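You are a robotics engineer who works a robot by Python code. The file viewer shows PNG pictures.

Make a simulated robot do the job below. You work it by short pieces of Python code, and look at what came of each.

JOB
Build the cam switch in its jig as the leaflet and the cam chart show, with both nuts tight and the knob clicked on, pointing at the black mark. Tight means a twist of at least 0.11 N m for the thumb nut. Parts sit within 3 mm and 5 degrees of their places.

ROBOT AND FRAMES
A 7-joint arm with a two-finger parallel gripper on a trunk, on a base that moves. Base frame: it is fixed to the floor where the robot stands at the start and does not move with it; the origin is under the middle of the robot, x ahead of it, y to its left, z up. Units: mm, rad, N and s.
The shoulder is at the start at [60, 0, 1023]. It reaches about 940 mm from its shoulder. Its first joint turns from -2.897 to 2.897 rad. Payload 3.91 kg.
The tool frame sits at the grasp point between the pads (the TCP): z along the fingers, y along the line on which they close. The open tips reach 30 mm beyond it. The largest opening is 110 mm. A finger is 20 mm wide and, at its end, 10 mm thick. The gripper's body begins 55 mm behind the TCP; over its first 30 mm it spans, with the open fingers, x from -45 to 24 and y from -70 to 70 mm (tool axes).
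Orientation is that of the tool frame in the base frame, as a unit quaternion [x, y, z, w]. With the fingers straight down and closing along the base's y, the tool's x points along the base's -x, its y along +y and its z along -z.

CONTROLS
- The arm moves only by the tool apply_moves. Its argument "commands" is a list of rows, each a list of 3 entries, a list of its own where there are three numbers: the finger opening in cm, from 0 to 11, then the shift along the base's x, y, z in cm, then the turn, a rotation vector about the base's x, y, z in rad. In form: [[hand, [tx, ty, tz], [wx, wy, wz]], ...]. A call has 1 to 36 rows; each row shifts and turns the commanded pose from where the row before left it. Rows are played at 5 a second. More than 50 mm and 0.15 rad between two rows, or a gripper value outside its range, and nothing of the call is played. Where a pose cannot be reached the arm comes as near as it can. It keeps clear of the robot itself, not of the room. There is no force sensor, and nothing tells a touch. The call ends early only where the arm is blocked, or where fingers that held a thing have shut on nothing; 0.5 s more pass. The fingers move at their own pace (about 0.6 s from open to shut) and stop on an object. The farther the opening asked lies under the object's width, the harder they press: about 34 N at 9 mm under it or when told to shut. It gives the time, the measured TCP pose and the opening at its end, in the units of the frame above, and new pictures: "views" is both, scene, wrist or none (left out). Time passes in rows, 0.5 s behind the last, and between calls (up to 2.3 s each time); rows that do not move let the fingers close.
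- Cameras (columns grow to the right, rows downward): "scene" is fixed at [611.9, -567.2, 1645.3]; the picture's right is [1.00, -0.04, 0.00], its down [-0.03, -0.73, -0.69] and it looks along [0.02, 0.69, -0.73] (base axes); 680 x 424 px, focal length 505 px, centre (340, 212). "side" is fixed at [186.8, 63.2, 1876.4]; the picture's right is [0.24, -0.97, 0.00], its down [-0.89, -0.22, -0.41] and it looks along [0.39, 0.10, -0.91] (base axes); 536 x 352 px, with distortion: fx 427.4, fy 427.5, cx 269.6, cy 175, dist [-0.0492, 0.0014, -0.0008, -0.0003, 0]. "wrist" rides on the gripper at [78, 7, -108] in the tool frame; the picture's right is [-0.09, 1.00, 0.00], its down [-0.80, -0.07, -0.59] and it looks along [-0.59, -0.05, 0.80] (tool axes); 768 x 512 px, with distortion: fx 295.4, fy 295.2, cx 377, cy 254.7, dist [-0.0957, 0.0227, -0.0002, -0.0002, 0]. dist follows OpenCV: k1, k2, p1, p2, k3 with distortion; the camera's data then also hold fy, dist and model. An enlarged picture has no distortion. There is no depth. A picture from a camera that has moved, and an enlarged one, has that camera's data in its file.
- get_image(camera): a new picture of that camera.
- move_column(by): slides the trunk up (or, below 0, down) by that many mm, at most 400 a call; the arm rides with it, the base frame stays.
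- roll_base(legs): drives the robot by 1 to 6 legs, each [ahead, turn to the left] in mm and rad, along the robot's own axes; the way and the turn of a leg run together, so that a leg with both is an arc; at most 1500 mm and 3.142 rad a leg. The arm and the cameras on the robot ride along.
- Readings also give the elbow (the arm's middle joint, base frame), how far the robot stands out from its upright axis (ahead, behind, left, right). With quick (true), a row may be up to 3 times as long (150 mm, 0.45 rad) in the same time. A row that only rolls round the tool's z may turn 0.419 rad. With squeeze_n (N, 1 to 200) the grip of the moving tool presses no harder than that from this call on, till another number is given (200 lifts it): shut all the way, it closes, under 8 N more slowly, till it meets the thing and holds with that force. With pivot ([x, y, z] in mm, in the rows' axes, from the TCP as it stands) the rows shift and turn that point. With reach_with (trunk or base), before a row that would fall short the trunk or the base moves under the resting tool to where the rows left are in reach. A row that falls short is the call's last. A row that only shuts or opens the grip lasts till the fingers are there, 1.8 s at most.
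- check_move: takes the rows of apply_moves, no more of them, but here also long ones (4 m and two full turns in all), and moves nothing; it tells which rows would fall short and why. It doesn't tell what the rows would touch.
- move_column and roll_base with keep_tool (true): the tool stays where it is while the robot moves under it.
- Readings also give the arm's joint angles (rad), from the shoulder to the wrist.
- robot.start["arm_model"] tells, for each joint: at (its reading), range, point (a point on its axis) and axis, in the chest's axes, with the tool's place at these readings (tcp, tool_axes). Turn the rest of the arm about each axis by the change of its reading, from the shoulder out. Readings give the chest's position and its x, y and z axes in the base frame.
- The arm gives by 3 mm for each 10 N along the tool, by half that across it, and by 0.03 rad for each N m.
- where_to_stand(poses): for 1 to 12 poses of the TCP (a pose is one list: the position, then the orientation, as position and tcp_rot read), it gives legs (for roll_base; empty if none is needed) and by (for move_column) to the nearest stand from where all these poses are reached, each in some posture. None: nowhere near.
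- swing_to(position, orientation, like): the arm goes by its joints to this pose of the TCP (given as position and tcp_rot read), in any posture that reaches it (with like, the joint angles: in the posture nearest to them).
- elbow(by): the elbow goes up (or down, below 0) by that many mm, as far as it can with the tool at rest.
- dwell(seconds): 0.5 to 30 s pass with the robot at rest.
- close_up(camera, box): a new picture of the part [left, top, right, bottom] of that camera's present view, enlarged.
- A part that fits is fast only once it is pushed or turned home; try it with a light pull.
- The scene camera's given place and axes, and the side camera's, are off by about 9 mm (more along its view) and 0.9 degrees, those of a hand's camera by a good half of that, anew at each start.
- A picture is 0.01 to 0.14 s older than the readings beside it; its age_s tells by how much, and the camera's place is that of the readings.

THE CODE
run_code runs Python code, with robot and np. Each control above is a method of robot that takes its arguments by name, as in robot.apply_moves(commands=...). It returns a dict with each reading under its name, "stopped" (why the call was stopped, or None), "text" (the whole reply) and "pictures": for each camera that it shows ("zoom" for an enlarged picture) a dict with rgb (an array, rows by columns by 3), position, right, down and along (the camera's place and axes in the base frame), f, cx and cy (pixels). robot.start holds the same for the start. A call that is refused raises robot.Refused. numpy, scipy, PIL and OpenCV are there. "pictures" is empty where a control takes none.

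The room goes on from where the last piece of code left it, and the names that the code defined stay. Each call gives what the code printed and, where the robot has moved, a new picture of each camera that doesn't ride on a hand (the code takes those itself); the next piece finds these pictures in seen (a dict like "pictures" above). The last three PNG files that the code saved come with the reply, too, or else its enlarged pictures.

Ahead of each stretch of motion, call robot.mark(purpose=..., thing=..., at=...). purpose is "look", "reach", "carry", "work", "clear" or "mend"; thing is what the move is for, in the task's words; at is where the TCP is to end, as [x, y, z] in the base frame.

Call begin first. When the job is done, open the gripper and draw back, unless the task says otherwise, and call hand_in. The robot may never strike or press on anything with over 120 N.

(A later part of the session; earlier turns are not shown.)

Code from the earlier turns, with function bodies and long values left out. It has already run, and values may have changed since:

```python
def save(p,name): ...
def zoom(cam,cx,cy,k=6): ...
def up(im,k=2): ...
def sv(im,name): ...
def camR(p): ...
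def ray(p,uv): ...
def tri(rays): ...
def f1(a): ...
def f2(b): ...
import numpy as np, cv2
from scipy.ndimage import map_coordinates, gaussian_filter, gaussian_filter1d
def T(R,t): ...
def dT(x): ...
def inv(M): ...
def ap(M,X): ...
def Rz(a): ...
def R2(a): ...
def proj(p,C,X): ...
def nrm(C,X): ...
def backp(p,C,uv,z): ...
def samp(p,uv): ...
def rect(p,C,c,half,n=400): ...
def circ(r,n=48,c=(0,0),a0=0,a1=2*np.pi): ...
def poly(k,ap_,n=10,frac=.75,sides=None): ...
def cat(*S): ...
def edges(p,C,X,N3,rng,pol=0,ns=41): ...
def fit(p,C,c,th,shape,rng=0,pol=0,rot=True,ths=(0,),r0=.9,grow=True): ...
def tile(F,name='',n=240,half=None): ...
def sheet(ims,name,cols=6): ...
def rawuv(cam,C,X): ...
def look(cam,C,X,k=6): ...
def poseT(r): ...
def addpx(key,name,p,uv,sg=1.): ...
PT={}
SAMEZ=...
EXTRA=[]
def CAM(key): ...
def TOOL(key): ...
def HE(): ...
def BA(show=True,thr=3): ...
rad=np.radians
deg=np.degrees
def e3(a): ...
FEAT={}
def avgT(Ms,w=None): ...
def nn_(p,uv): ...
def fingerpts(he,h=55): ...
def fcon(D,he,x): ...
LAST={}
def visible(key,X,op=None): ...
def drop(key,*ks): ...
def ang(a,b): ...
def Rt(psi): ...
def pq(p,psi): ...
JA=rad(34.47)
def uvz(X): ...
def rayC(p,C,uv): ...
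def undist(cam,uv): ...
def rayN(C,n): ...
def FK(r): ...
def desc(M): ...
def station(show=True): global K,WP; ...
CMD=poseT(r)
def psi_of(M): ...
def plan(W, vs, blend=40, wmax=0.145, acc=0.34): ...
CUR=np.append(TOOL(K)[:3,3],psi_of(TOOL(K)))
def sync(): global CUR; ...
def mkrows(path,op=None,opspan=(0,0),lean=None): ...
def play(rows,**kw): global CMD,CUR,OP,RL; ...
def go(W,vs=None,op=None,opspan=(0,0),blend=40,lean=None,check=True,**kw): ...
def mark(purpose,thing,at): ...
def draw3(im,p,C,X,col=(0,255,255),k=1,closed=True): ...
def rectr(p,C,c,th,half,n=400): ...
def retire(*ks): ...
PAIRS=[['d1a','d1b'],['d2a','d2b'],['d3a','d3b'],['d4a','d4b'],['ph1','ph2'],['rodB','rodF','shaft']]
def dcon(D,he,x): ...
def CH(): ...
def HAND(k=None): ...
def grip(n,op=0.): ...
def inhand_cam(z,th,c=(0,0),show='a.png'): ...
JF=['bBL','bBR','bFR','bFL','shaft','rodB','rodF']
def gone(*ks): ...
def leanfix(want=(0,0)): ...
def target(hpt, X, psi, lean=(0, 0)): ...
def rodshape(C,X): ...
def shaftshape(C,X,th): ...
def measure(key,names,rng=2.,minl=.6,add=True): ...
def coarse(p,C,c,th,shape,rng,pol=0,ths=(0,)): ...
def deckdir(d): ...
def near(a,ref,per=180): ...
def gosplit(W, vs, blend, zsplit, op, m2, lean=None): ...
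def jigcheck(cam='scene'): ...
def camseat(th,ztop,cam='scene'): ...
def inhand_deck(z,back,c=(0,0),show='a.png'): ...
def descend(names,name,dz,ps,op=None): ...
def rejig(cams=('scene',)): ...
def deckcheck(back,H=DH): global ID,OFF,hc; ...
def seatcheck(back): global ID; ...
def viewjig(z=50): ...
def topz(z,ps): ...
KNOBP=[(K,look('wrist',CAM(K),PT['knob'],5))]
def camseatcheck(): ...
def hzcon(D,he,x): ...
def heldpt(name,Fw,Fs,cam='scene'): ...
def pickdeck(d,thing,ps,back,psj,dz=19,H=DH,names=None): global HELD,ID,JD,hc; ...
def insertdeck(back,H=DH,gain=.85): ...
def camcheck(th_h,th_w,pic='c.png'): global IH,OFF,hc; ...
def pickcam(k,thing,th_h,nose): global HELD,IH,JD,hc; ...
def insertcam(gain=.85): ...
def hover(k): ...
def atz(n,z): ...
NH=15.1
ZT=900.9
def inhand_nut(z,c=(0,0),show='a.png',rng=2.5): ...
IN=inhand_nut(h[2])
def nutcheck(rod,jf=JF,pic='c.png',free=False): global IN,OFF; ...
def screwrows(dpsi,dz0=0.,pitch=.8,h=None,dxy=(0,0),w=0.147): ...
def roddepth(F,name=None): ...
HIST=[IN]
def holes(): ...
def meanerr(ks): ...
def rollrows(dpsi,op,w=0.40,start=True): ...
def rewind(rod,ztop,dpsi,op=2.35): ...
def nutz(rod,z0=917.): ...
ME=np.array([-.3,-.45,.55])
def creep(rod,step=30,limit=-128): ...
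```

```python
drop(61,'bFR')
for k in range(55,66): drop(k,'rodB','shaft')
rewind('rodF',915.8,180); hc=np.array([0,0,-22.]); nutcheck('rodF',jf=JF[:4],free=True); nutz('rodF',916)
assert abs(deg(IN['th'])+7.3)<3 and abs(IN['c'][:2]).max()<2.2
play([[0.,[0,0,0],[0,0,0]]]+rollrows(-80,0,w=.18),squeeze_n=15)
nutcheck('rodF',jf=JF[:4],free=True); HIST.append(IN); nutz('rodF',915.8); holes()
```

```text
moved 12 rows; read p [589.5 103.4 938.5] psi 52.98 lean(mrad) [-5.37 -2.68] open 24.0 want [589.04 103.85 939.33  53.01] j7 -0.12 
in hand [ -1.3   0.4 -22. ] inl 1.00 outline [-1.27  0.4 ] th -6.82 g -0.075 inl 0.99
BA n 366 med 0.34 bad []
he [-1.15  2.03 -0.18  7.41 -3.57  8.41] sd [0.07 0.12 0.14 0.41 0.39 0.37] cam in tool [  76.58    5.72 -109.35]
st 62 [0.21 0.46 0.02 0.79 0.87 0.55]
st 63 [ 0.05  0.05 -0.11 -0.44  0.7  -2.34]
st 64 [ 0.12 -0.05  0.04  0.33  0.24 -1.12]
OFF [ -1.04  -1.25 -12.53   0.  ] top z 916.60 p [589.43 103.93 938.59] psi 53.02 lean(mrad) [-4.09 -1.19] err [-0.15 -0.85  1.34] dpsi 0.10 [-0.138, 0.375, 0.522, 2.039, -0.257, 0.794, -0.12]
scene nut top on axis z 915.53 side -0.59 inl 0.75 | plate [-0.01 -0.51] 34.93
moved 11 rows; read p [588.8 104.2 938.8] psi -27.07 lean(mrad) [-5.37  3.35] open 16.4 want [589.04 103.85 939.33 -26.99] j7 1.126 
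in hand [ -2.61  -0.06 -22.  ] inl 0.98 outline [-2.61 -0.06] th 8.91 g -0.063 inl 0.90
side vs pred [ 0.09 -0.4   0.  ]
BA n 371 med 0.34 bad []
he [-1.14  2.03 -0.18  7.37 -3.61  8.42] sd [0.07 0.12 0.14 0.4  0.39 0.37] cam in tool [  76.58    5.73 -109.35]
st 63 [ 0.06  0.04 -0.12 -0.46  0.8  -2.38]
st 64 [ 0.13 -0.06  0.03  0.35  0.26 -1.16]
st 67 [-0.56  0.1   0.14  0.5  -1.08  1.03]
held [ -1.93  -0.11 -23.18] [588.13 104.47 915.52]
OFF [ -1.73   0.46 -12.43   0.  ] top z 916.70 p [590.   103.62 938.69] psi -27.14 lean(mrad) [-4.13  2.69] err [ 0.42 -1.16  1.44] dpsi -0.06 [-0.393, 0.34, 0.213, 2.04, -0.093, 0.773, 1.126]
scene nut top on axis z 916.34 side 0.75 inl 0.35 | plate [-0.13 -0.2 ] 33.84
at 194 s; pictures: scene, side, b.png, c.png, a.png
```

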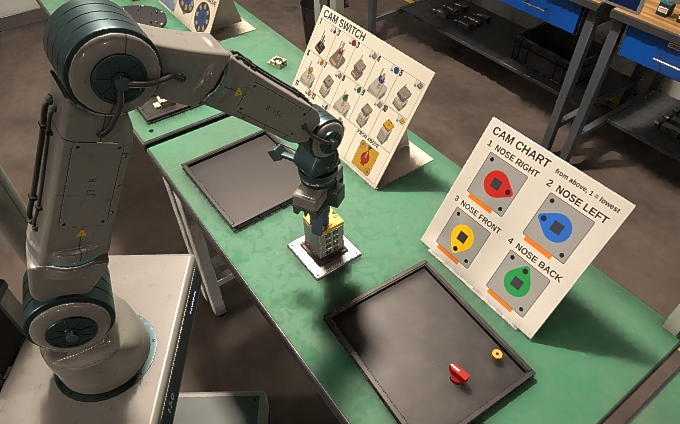

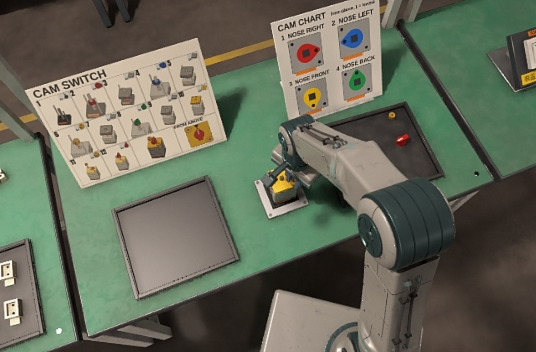

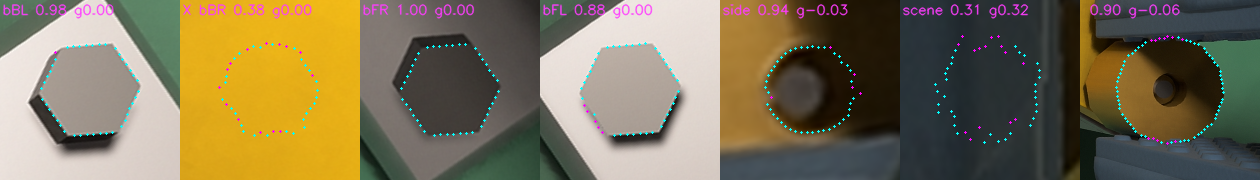

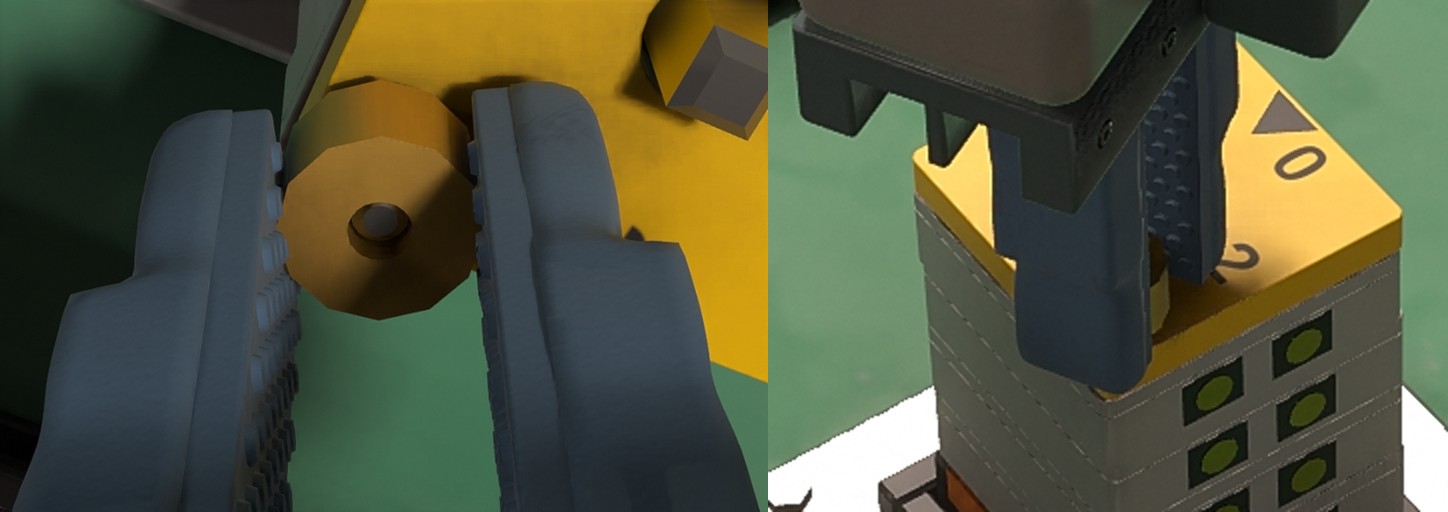

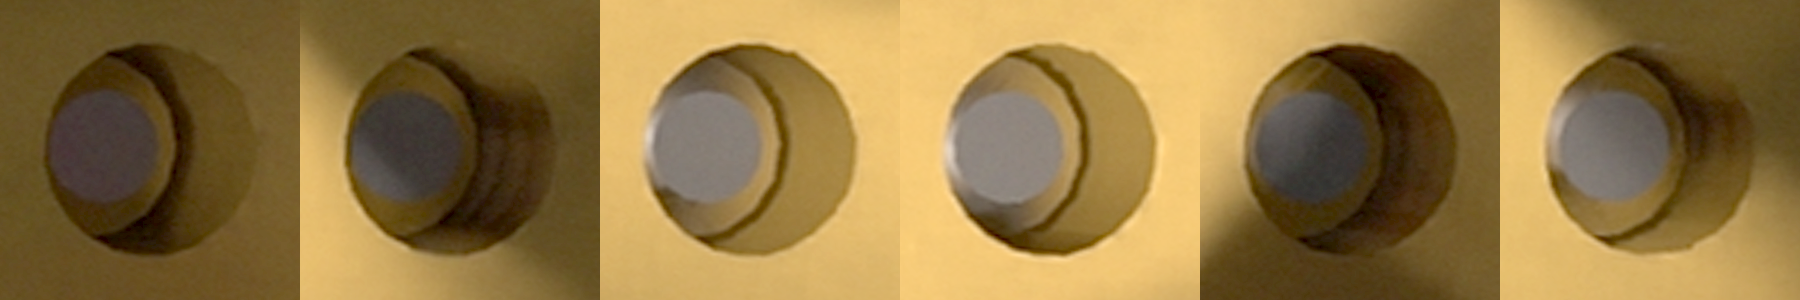

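```python
a0=psi_of(TOOL(K))+deg(IN['th'])
play([[0.,[0,0,0],[0,0,0]]]+rollrows(-20,0,w=.1),squeeze_n=22)
hc=np.array([-1.9,0,-23.]); nutcheck('rodF',jf=JF[:4],free=True); HIST.append(IN); nutz('rodF',915.8); holes()
print('nut turned by',near(psi_of(TOOL(K))+deg(IN['th'])-a0,-10,30))
```

```text
moved 7 rows; read p [589.7 104.1 938.8] psi -46.52 lean(mrad) [-0.26  4.46] open 16.4 want [589.04 103.85 939.33 -46.99] j7 1.438 
in hand [ -1.82  -0.07 -23.  ] inl 1.00 outline [-1.81 -0.06] th -16.66 g -0.007 inl 0.92
BA n 374 med 0.34 bad []
he [-1.15  2.02 -0.18  7.34 -3.58  8.3 ] sd [0.07 0.12 0.14 0.4  0.39 0.37] cam in tool [  76.59    5.72 -109.34]
st 64 [ 0.15 -0.05  0.03  0.28  0.28 -0.98]
st 67 [-0.57  0.12  0.13  0.43 -1.07  1.32]
st 68 [ 0.25 -1.09  0.4   2.85 -0.13 -7.  ]
OFF [ -1.05  -0.03 -13.35   0.  ] top z 915.79 p [589.6  103.05 938.78] psi -46.17 lean(mrad) [-1.84  1.22] err [ 0.02 -1.73  1.53] dpsi 0.91 [-0.457, 0.335, 0.138, 2.044, -0.061, 0.766, 1.438]
scene nut top on axis z 916.14 side -1.11 inl 0.38 | plate [-0.06 -0.12] 33.84
nut turned by -14.612456852813082
at 195 s; pictures: scene, side, b.png, c.png, a.png
```

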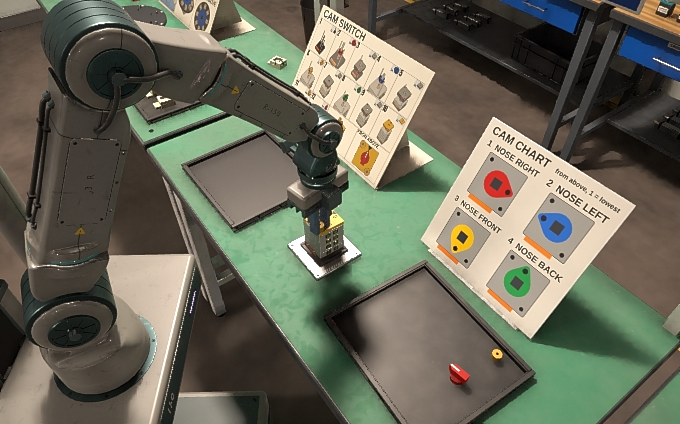

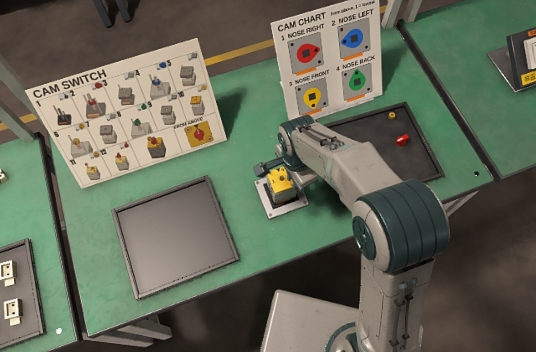

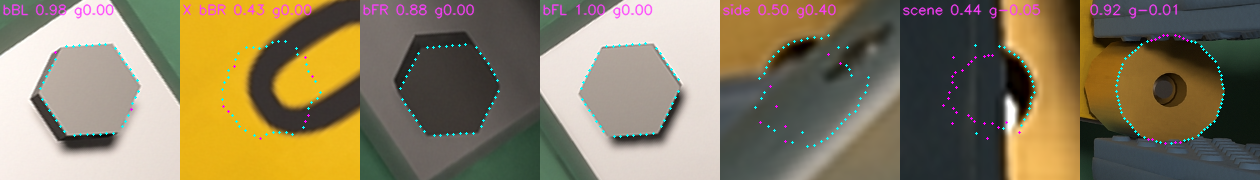

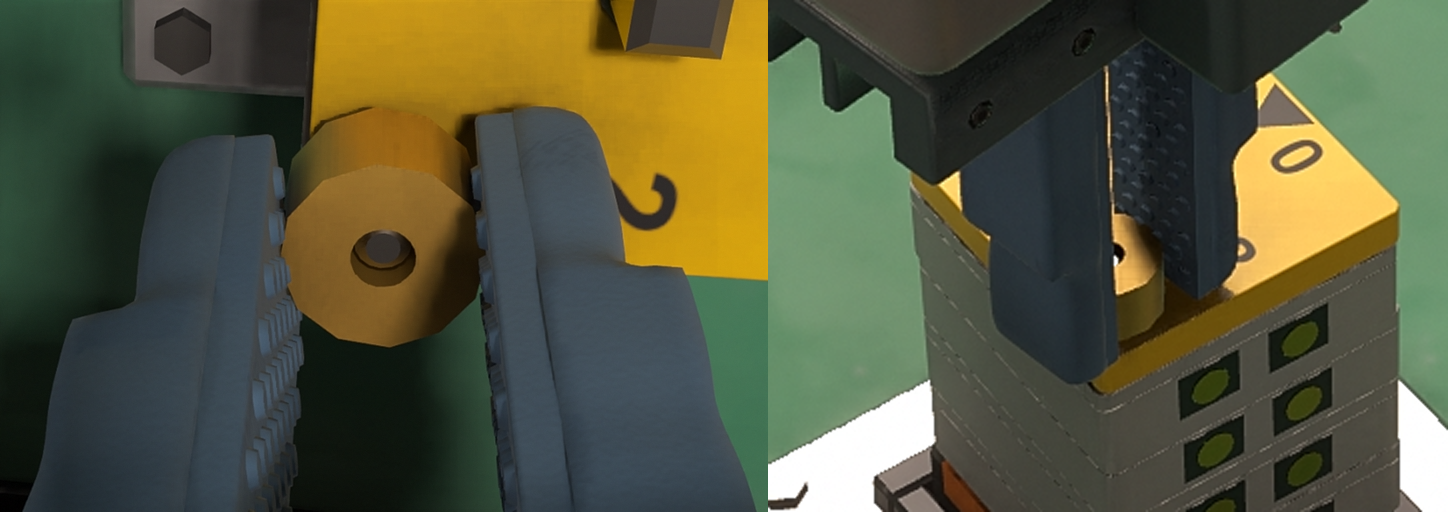

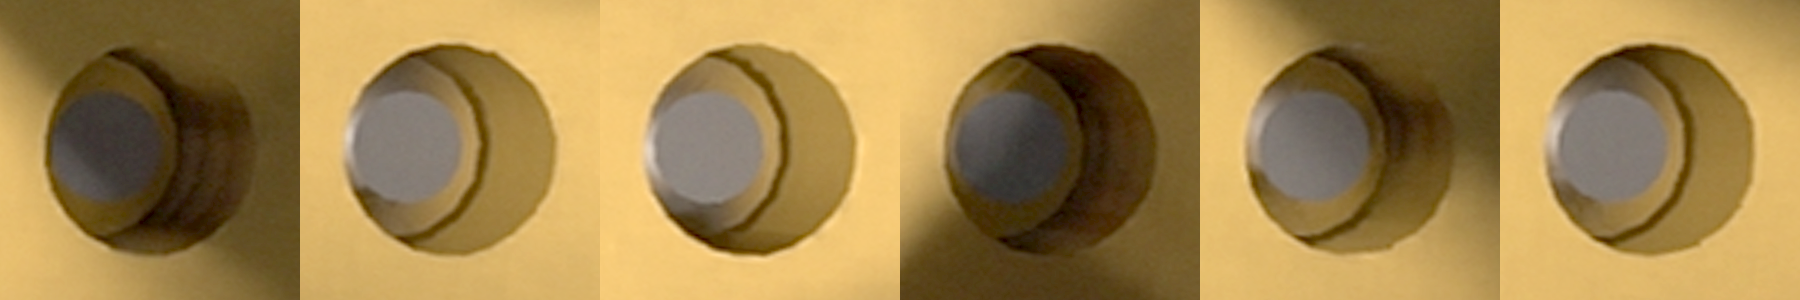

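```python
def harm(F):
    aa=np.arange(0,360,1.); N3=np.array([e3(rad(x)) for x in aa]); off,w=edges(F['p'],F['C'],F['c']+2.8*N3,N3,.25); o=off-gaussian_filter1d(off,15,mode='wrap')
    return {n:(round(abs(z),4),round(deg(np.angle(z))/n,1)) for n in (12,14,16,18,20,24,28,32) for z in [(np.clip(o,-.06,.06)*w*np.exp(1j*n*rad(aa))).mean()]}
for F in (HIST[2],HIST[-4],HIST[-5]): print(deg(F['th']),harm(F))
print(harm(LAST[32,'nut2'])); print(harm(LAST[41,'nut2']))
ims=[]
for cam in ('scene','side'):
    X=PT['nut2'].copy(); X[2]=813; p=look(cam,CAM(cam),X,6); im=rectr(p,CAM(cam),X,JA,60,600); ims.append((255*(im/255)**.6))
sheet(ims,'a.png')
```

```text
-7.444735471014007 {12: (np.float64(0.0023), np.float64(4.2)), 14: (np.float64(0.0013), np.float64(11.2)), 16: (np.float64(0.0003), np.float64(5.2)), 18: (np.float64(0.0004), np.float64(1.7)), 20: (np.float64(0.0014), np.float64(-6.4)), 24: (np.float64(0.0047), np.float64(-7.1)), 28: (np.float64(0.0003), np.float64(4.8)), 32: (np.float64(0.0006), np.float64(1.9))}
-7.1081611186511955 {12: (np.float64(0.0027), np.float64(12.1)), 14: (np.float64(0.0034), np.float64(12.2)), 16: (np.float64(0.0004), np.float64(8.1)), 18: (np.float64(0.0009), np.float64(0.6)), 20: (np.float64(0.0014), np.float64(5.6)), 24: (np.float64(0.0038), np.float64(-7.1)), 28: (np.float64(0.0014), np.float64(-0.0)), 32: (np.float64(0.0012), np.float64(-0.5))}
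-7.231408198664086 {12: (np.float64(0.004), np.float64(6.9)), 14: (np.float64(0.0024), np.float64(9.1)), 16: (np.float64(0.0006), np.float64(1.5)), 18: (np.float64(0.001), np.float64(-0.3)), 20: (np.float64(0.001), np.float64(-6.8)), 24: (np.float64(0.0058), np.float64(-7.4)), 28: (np.float64(0.0012), np.float64(-6.4)), 32: (np.float64(0.0005), np.float64(-3.8))}
{12: (np.float64(0.0011), np.float64(3.7)), 14: (np.float64(0.0007), np.float64(9.6)), 16: (np.float64(0.001), np.float64(-3.5)), 18: (np.float64(0.0004), np.float64(8.0)), 20: (np.float64(0.0006), np.float64(-4.3)), 24: (np.float64(0.0051), np.float64(-5.5)), 28: (np.float64(0.0005), np.float64(4.2)), 32: (np.float64(0.0004), np.float64(0.5))}
{12: (np.float64(0.0014), np.float64(-11.5)), 14: (np.float64(0.0018), np.float64(-6.9)), 16: (np.float64(0.0018), np.float64(2.4)), 18: (np.float64(0.0017), np.float64(4.4)), 20: (np.float64(0.0012), np.float64(-7.4)), 24: (np.float64(0.0041), np.float64(-5.3)), 28: (np.float64(0.0003), np.float64(3.3)), 32: (np.float64(0.0009), np.float64(0.1))}
at 195 s; pictures: a.png
```

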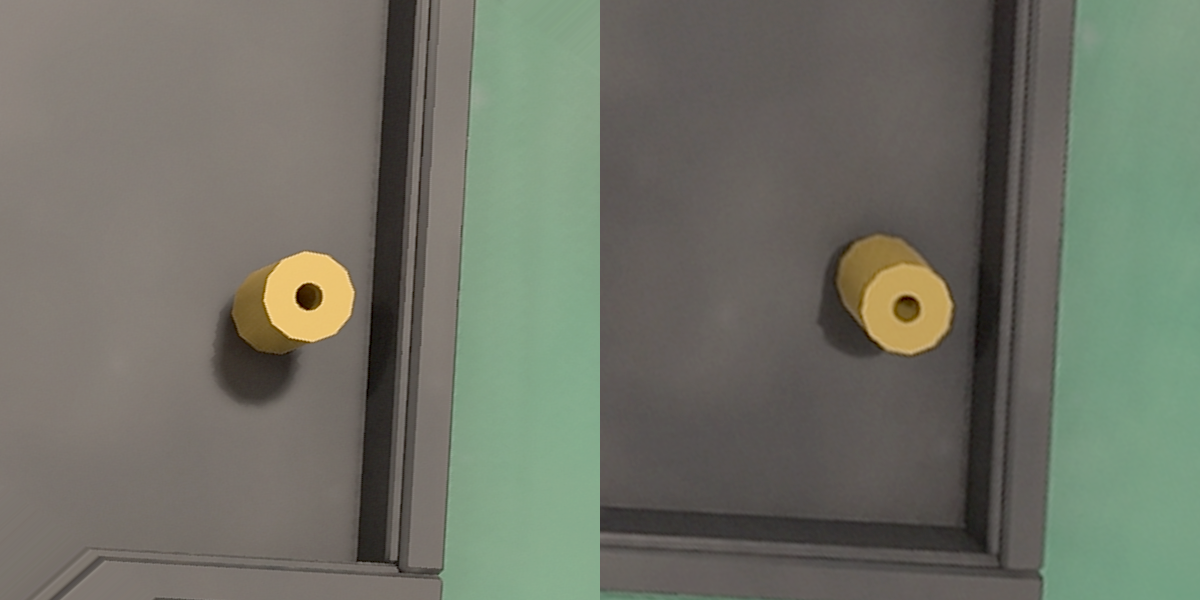

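```python
sync(); CUR[:3]=CMD[:3,3]+ME; CUR[3]=near(psi_of(CMD),CUR[3],360)
mark('clear','first thumb nut',[CUR[0],CUR[1],965]); play([[2.4,[0,0,0],[0,0,0]]]); HELD=None
c=PT['nut2'].copy(); ps=47.05
gosplit([[CUR[0],CUR[1],958,CUR[3]],[CUR[0],CUR[1],995,CUR[3]+10],[c[0]-5,c[1],940,ps-8],[c[0],c[1],c[2]+46,ps]],[20,30,45,30],[4,(30,60),(80,60)],965,2.7,('reach','second thumb nut',c+[0,0,22]))
pp=hover('nut2'); nutz('rodF',915.8); topz(ZT,pp)
```

```text
moved 1 rows; read p [589.8 104.4 938.8] psi -47.18 lean(mrad) [-1.03  2.63] open 23.9 want [589.28 104.33 937.8  -47.08] j7 1.447 
moved 16 rows; read p [ 899.5 -124.2  862.9] psi 47.29 lean(mrad) [-6.3  -0.57] open 27.4 want [ 900.32 -123.91  862.12   47.05] j7 -0.661 
BA n 375 med 0.34 bad []
he [-1.15  2.01 -0.19  7.34 -3.56  8.26] sd [0.07 0.12 0.14 0.4  0.38 0.37] cam in tool [  76.6     5.72 -109.35]
st 67 [-0.58  0.12  0.13  0.43 -1.09  1.32]
st 68 [ 0.24 -1.09  0.4   2.84 -0.15 -7.  ]
st 69 [ 0.31  0.4   0.17 -0.26  0.21 -0.01]
p [ 899.89 -124.95  863.21] psi 47.19 lean(mrad) [-5.96  1.03] [  1.25   0.1  -47.09] [0.143, 1.04, 0.333, 1.014, -0.316, 1.138, -0.661]
jig scene {'shaft': ([0.68, -1.16], 0.24), 'rodB': ([1.59, 1.64], 0.4), 'rodF': ([-1.3, -1.46], 0.47)}
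jig side {'shaft': ([-0.64, 0.11], 0.89), 'rodB': ([0.01, 0.05], 0.68), 'rodF': ([0.72, 0.41], 0.51)}
scene nut top on axis z 916.81 side 0.86 inl 0.15 | plate [-0.26  0.27] 34.29
scene top outline [1.38 0.16 0.  ] 35.01 0.12 0.41
side top outline [-0.2  -0.18  0.  ] 33.87 0.13 0.92
tri (array([595.92, 135.85, 900.27]), [0.7234730388003557, 0.7234730388004462])
at 200 s; pictures: scene, side, a.png, b.png, c.png
```

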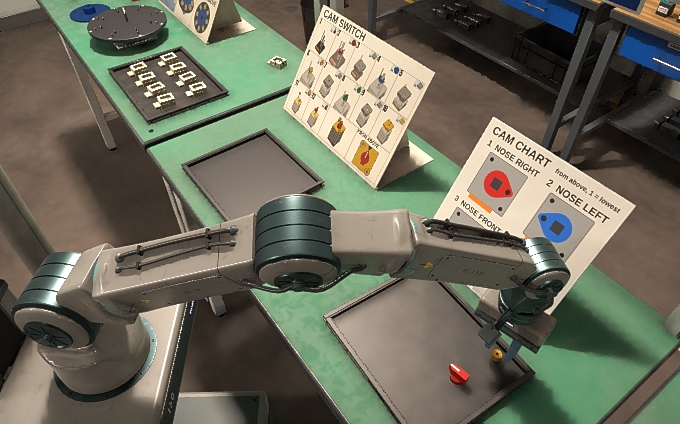

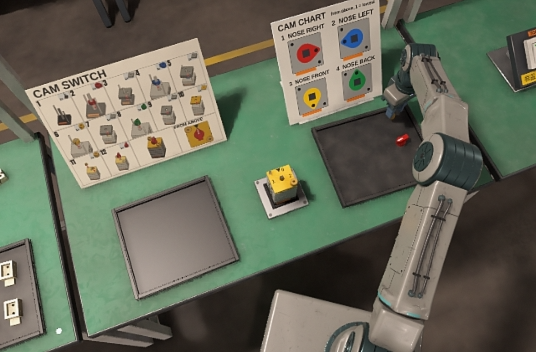

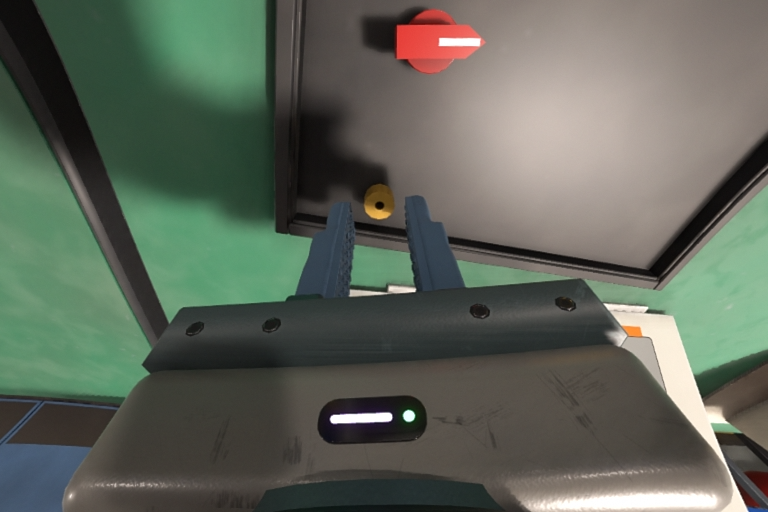

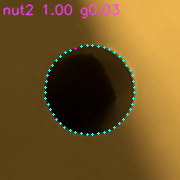

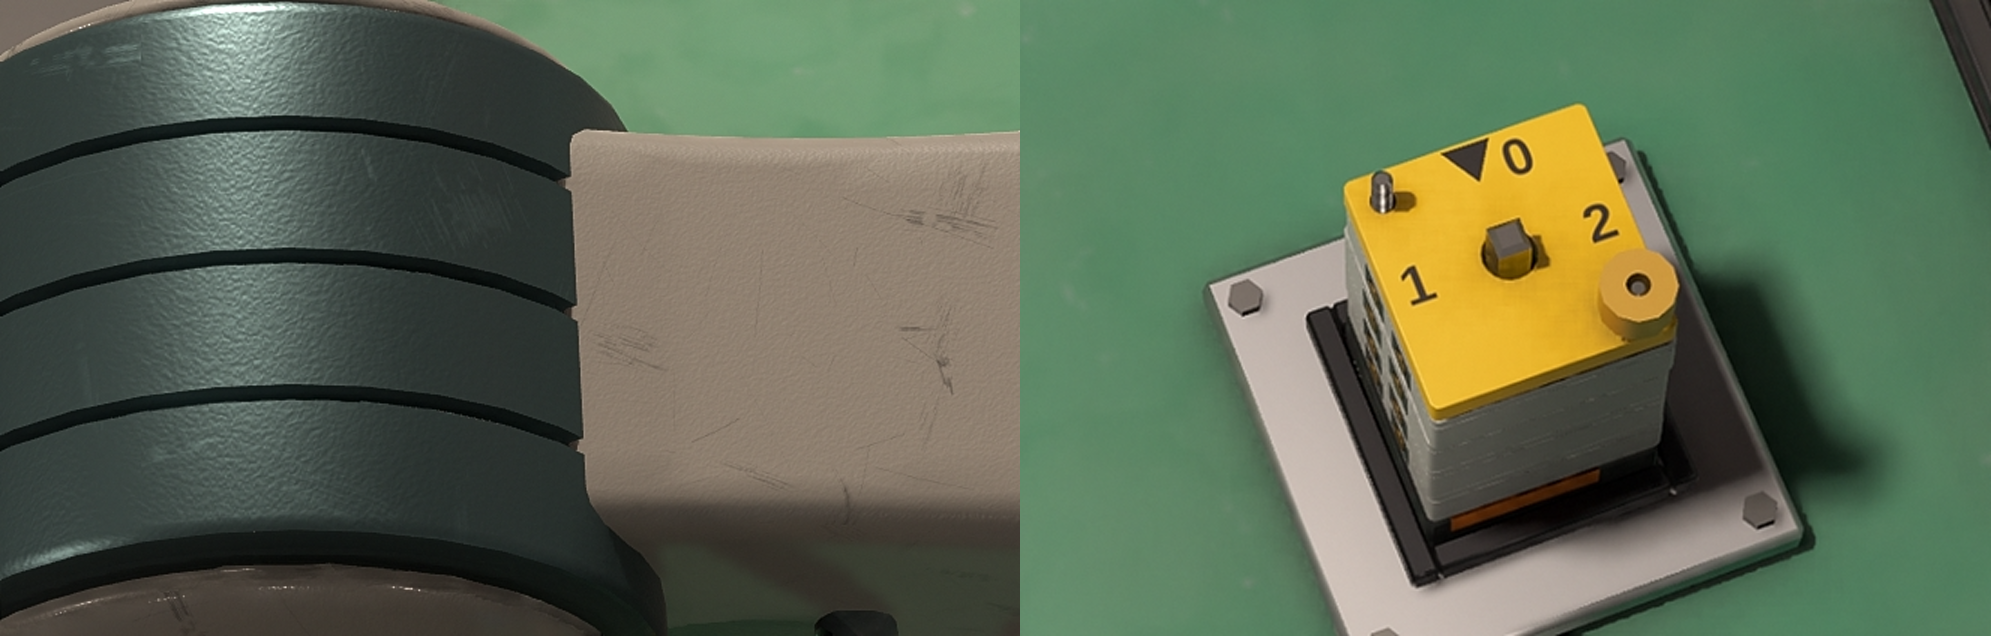

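```python
KNOBP.append((K,look('wrist',CAM(K),PT['knob']-[0,0,8],5)))
def rejig2(cams,pts=('rodB','nutF','shaft')):
    old={k:PT[k].copy() for k in pts}
    retire(*pts); PAIRS.append(list(pts)); ims=[]
    for cam in cams: ims+=measure(cam,list(pts),1.8)
    BA(False); print('jig moved',{k:(PT[k]-old[k]).round(2).tolist() for k in old},'dir',ang(pts[1],pts[0])[0]-45,PT[pts[1]]); return ims
PT['nutF']=np.append(PT['rodF'][:2]+[-1.2,.2],915.7); FEAT['nutF']=dict(shape=circ(2.8),th=0,pol=1,rot=False); SAMEZ.append(['nutF'])
retire('rodF'); gone('rodF')
def nzcon(D,he,x): return np.array([(D[k][2]-915.7)/.25 for k in ('nutF','nutB') if k in D])
EXTRA.append(nzcon)
ims=rejig2(['side']); sheet(ims,'c.png')
h=descend(['nut2'],'nut2',22,47.05)
grip(20); gone('nut2'); IN=inhand_nut(h[2])
```

```text
jig moved {'rodB': [-0.17, 0.03, -0.0], 'nutF': [-0.13, 0.06, 0.01], 'shaft': [-0.74, 0.12, 0.0]} dir 33.33 [587.98 104.63 915.71]
moved 5 rows; read p [ 901.  -123.9  837.3] psi 47.13 lean(mrad) [ 1.6  -3.66] open 27.4 want [ 900.39 -123.91  838.11   47.05] j7 -0.653 
BA n 379 med 0.34 bad []
he [-1.15  2.   -0.21  7.33 -3.55  8.2 ] sd [0.07 0.12 0.14 0.4  0.38 0.36] cam in tool [  76.62    5.72 -109.35]
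st 68 [ 0.22 -1.08  0.39  2.82 -0.17 -7.  ]
st 69 [ 0.24  0.31  0.13 -0.21  0.16 -0.01]
st 70 [ 0.6   0.82  0.39 -0.24  0.17  0.01]
p [ 900.64 -123.26  837.02] psi 47.07 lean(mrad) [ 2.05 -0.84] [ -0.59  -0.31 -20.91]
moved 1 rows; read p [ 901.1 -123.8  837.1] psi 47.13 lean(mrad) [ 1.6  -3.66] open 16.8 want [ 900.39 -123.91  838.11   47.05] j7 -0.653 
in hand [ -0.53  -0.1  -20.91] inl 1.00 outline [-0.53 -0.1 ] th 7.36 g -0.009 inl 0.85
at 202 s; pictures: scene, side, c.png, b.png, a.png
```

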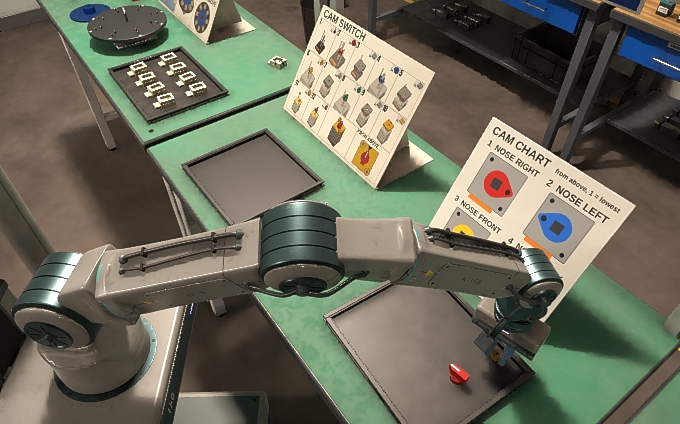

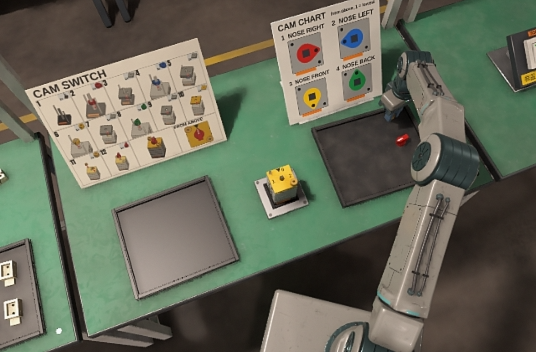

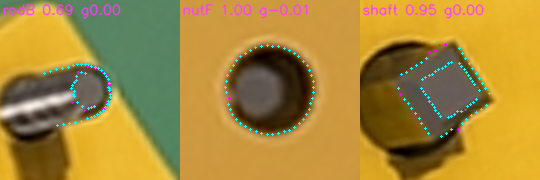

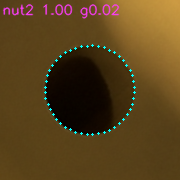

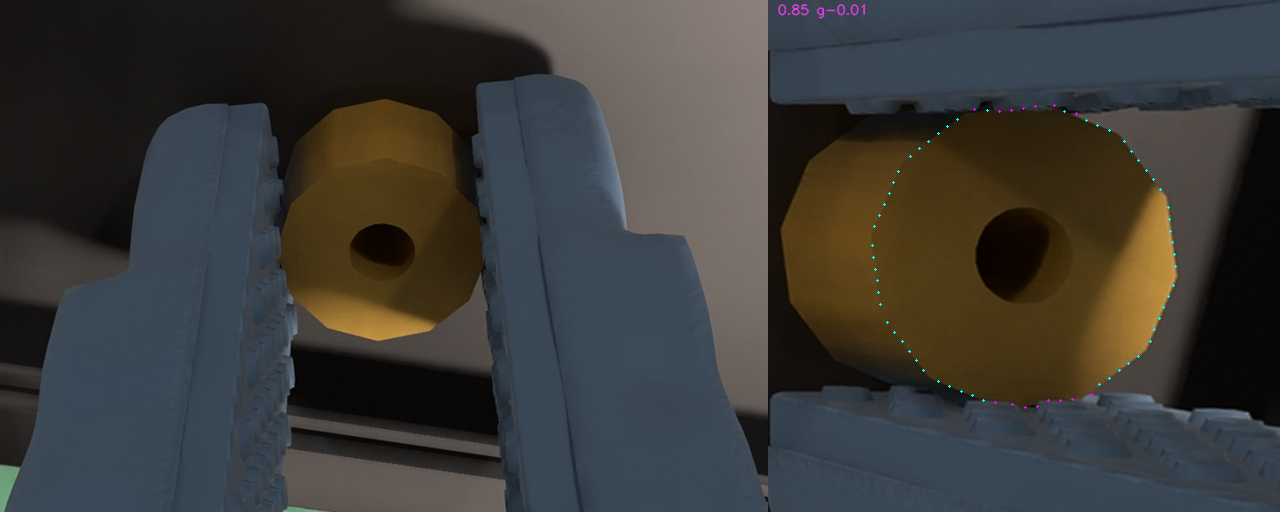

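```python
hc=IN['c'].copy(); HELD=(9,hc[2],hc[2]-10); JF2=JF[:4]+['shaft','nutF']; FEAT['shaft']['th']=rad(33.3)
sync(); ps=237; t=target(hc,PT['rodB']+[0,0,NH+4.5],ps); mark('carry','second thumb nut',t-[0,0,15,0])
go([[CUR[0],CUR[1],CUR[2]+20,CUR[3]],[CUR[0]-25,CUR[1]+10,t[2]+25,CUR[3]+.25*(ps-CUR[3])],t+[0,0,30,-3],t],[20,40,45,10],blend=[5,(60,70),(60,20)],lean=leanfix())
ims=measure('scene',['shaft','nutF'],1.2); ims+=measure('side',['shaft','nutF'],1.2,add=False); sheet(ims,'a.png')
nutcheck('rodB',jf=JF2); print(PT['rodB'],PT['shaft'],PT['nutF'])
```

```text
moved 28 rows; read p [601.7 166.1 954.9] psi -123.13 lean(mrad) [-2.71  0.81] open 16.8 want [600.65 166.45 954.54 237.  ] j7 -2.827 
in hand [ -0.57  -0.11 -20.91] inl 1.00 outline [-0.56 -0.1 ] th 7.37 g -0.014 inl 0.92
BA n 384 med 0.35 bad []
he [-1.15  2.01 -0.21  7.33 -3.58  8.2 ] sd [0.07 0.11 0.14 0.4  0.38 0.36] cam in tool [  76.61    5.72 -109.36]
st 69 [ 0.25  0.31  0.13 -0.2   0.17 -0.01]
st 70 [ 0.6   0.81  0.39 -0.24  0.17  0.01]
st 71 [-0.33 -0.77 -0.07  1.52 -0.36 -0.27]
OFF [0.27 0.22 5.35 0.  ] top z 934.49 p [601.04 166.64 955.39] psi -123.12 lean(mrad) [-4.57  0.61] err [-0.08 -0.65  1.41] dpsi 0.04 [0.166, 0.726, 1.178, 1.866, -0.761, 1.093, -2.827]
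[600.89 166.96 914.04] [594.49 135.78 912.45] [588.1  104.64 915.69]
at 208 s; pictures: scene, side, a.png, b.png, c.png
```

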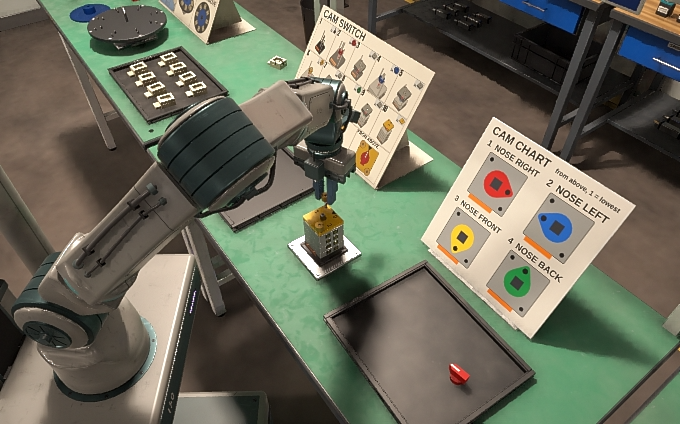

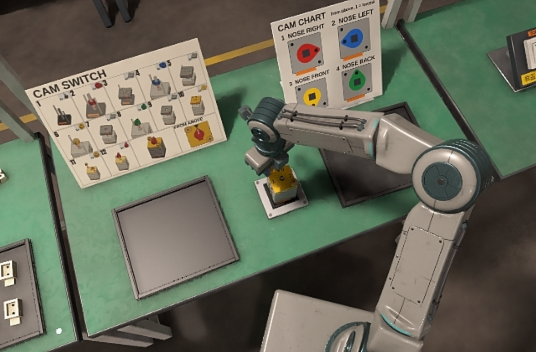

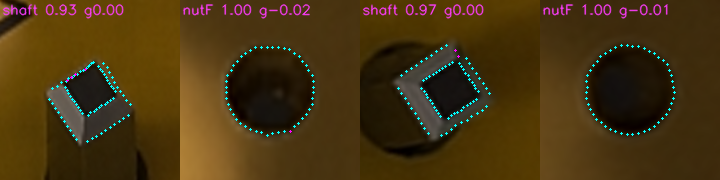

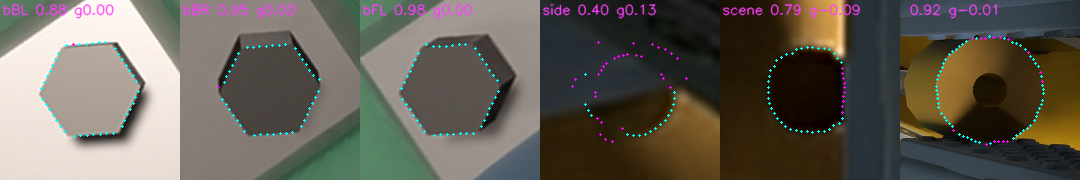

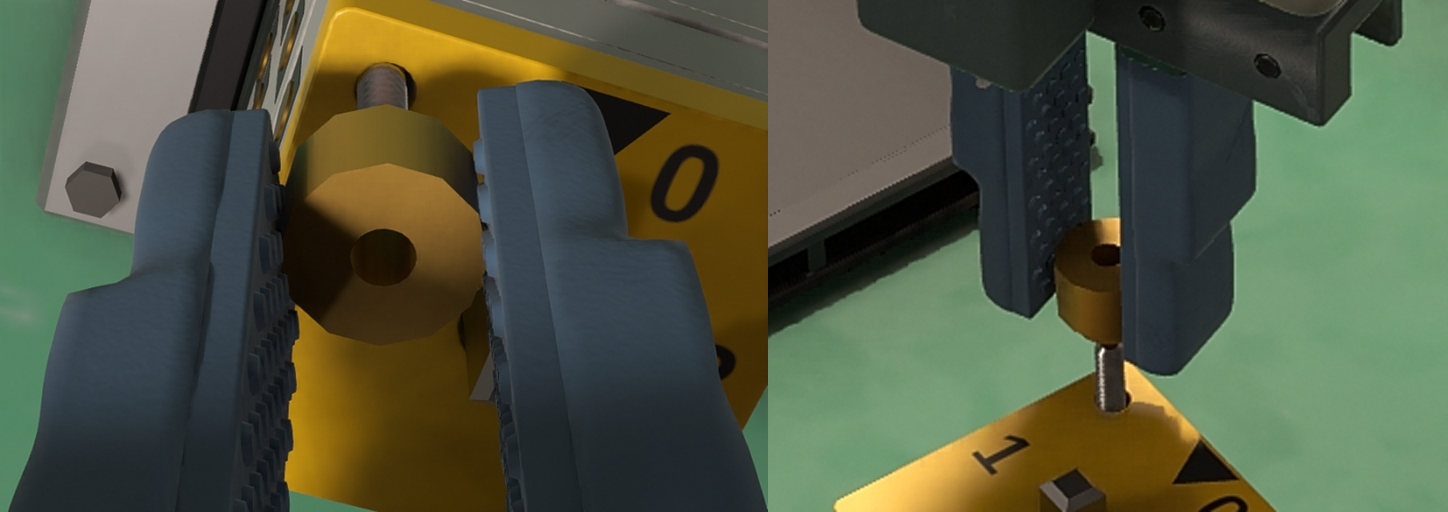

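```python
sync(); t=CUR+[-OFF[0]*.8,-OFF[1]*.8,-(OFF[2]-1.2),0]
go([t,t-[0,0,5,0],[t[0],t[1],918.6-hc[2],t[3]]],[3,3,4],blend=.5,lean=np.array(leanfix())*.5); nutcheck('rodB',jf=JF2); HIST=[IN]; holes()
```

```text
moved 7 rows; read p [601.  166.6 939.8] psi -123.13 lean(mrad) [-0.95  1.76] open 16.8 want [600.82 166.46 939.51 236.88] j7 -2.808 
in hand [ -0.57  -0.11 -20.91] inl 1.00 outline [-0.56 -0.11] th 7.22 g -0.009 inl 0.92
BA n 387 med 0.35 bad []
he [-1.15  2.02 -0.21  7.34 -3.59  8.22] sd [0.07 0.11 0.14 0.39 0.38 0.36] cam in tool [  76.6     5.72 -109.37]
st 70 [ 0.6   0.8   0.39 -0.24  0.17  0.01]
st 71 [-0.3  -0.77 -0.09  1.55 -0.33 -0.28]
st 72 [-0.8  -0.19  0.34  0.   -1.01  0.4 ]
OFF [ -0.36   0.09 -10.22   0.  ] top z 918.93 p [600.38 166.53 939.84] psi -123.13 lean(mrad) [-2.6   0.03] err [-0.52 -0.58  1.74] dpsi 0.04 [0.15, 0.744, 1.154, 1.883, -0.785, 1.061, -2.808]
at 210 s; pictures: scene, side, b.png, c.png, a.png
```

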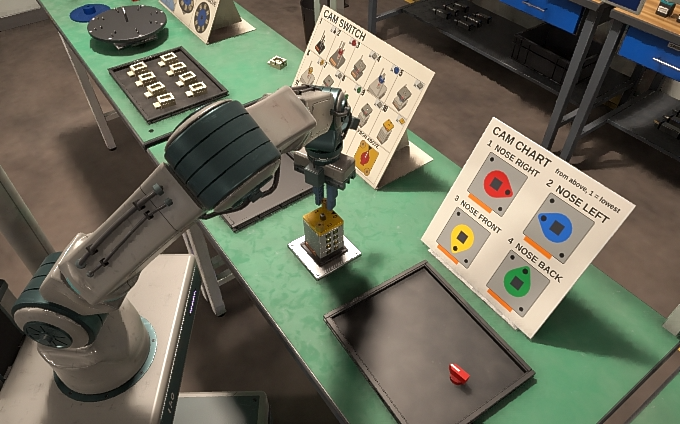

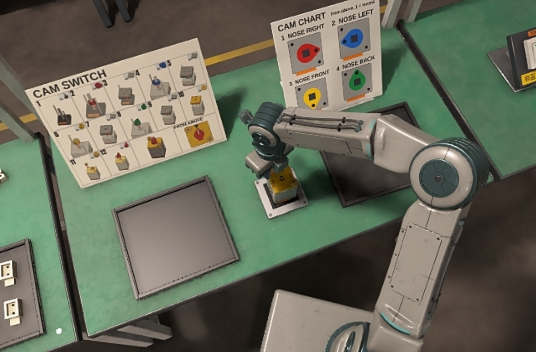

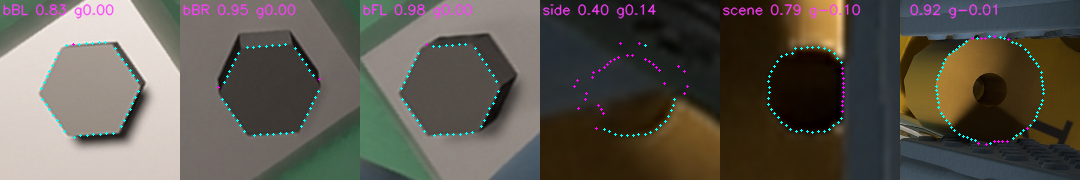

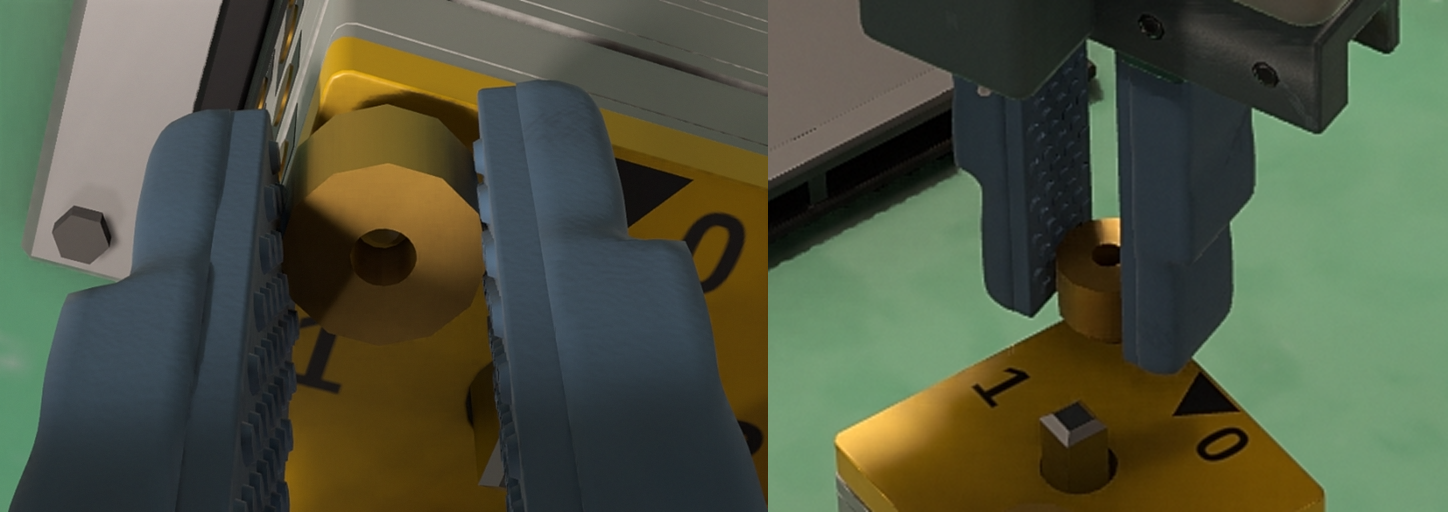

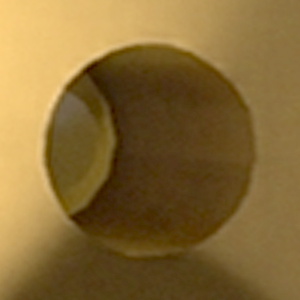

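```python
sync(); mark('work','second thumb nut',np.append(PT['rodB'][:2],938))
d=np.append(PT['rodB'][:2]-ME[:2]-CMD[:2,3],-1.4); print(d)
rows=[[0.,(d/30).tolist(),[0,0,-w]] for w in (.05,.1,.145)]
ax=-CMD[:3,2]
rest=rollrows(-360+deg(.295),0,w=.25,start=False)
for r_ in rest: r_[2]=(ax*r_[2][2]).tolist()
for r_ in rows: r_[2]=(ax*r_[2][2]).tolist()
t=robot.check_move(commands=rows+rest)['text']; print(t,len(rows+rest)); assert 'every row' in t
play(rows+rest); nutcheck('rodB',jf=JF[:4],free=True); HIST.append(IN); holes(); nutz('rodB',918)
```

```text
[ 0.3   0.31 -1.4 ]
every row is in reach 29
moved 29 rows; read p [600.7 166.4 938.7] psi -123.28 lean(mrad) [0. 0.] open 16.7 want [ 600.68  166.84  938.44 -123.13] j7 2.679 
in hand [ -0.28  -0.13 -20.91] inl 1.00 outline [-0.27 -0.13] th 4.84 g 0.021 inl 0.89
scene vs pred [-0.    0.67  0.  ]
BA n 392 med 0.36 bad []
he [-1.16  2.03 -0.2   7.35 -3.51  8.16] sd [0.07 0.11 0.14 0.39 0.37 0.36] cam in tool [  76.6     5.71 -109.36]
st 71 [-0.27 -0.77 -0.11  1.51 -0.35  0.03]
st 72 [-0.77 -0.2   0.32 -0.04 -1.03  0.71]
st 73 [-0.41 -0.14  0.57  0.83 -0.14 -7.7 ]
held [ -0.5   -0.13 -20.5 ] [600.69 167.1  918.22]
OFF [ -0.35  -0.07 -11.33   0.  ] top z 917.82 p [600.55 166.58 938.72] psi -122.78 lean(mrad) [-1.13  1.31] err [-0.65 -0.85  2.03] dpsi 0.39 [-0.897, 0.442, -0.278, 1.885, 0.161, 0.834, 2.679]
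scene nut top on axis z 918.39 side -0.22 inl 0.81 | plate [ 0.59 -0.17] 34.12
at 216 s; pictures: scene, side, b.png, c.png, a.png
```

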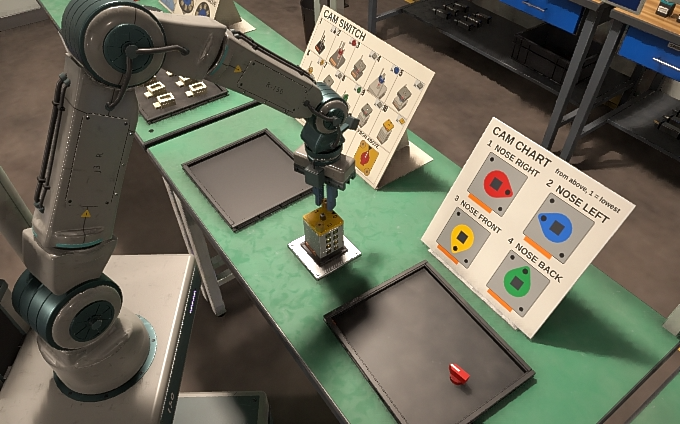

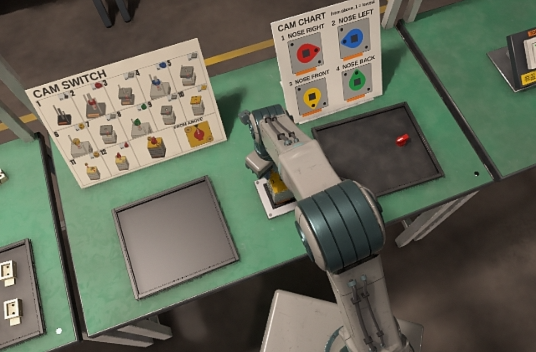

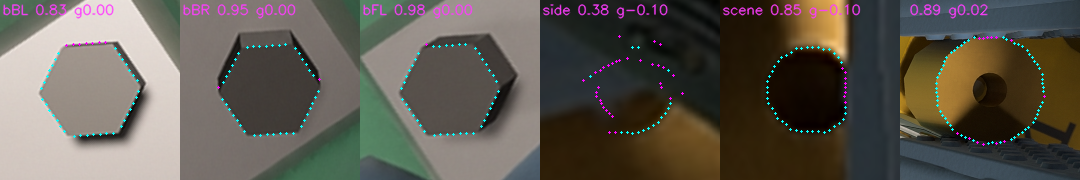

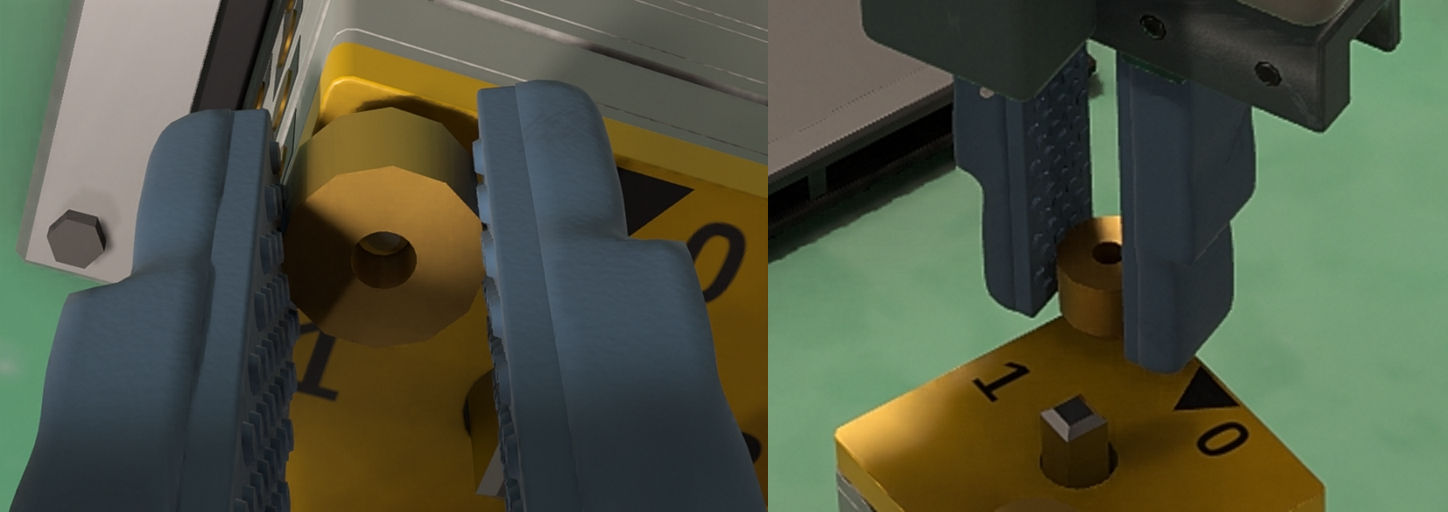

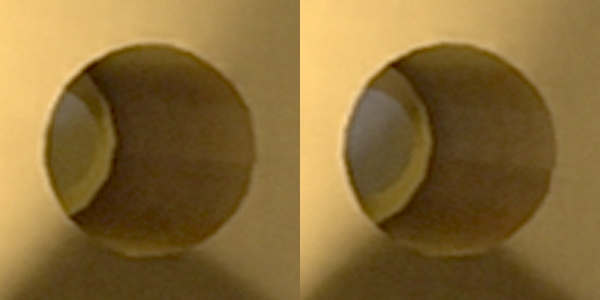

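```python
for d in (372.3,380,-15,-22,-28): print(d,robot.check_move(commands=rollrows(d,0,w=.37))['text'])
```

```text
372.3 every row is in reach
380 every row is in reach
-15 every row is in reach
-22 every row is in reach
-28 every row is in reach
at 216 s; pictures: scene, side
```

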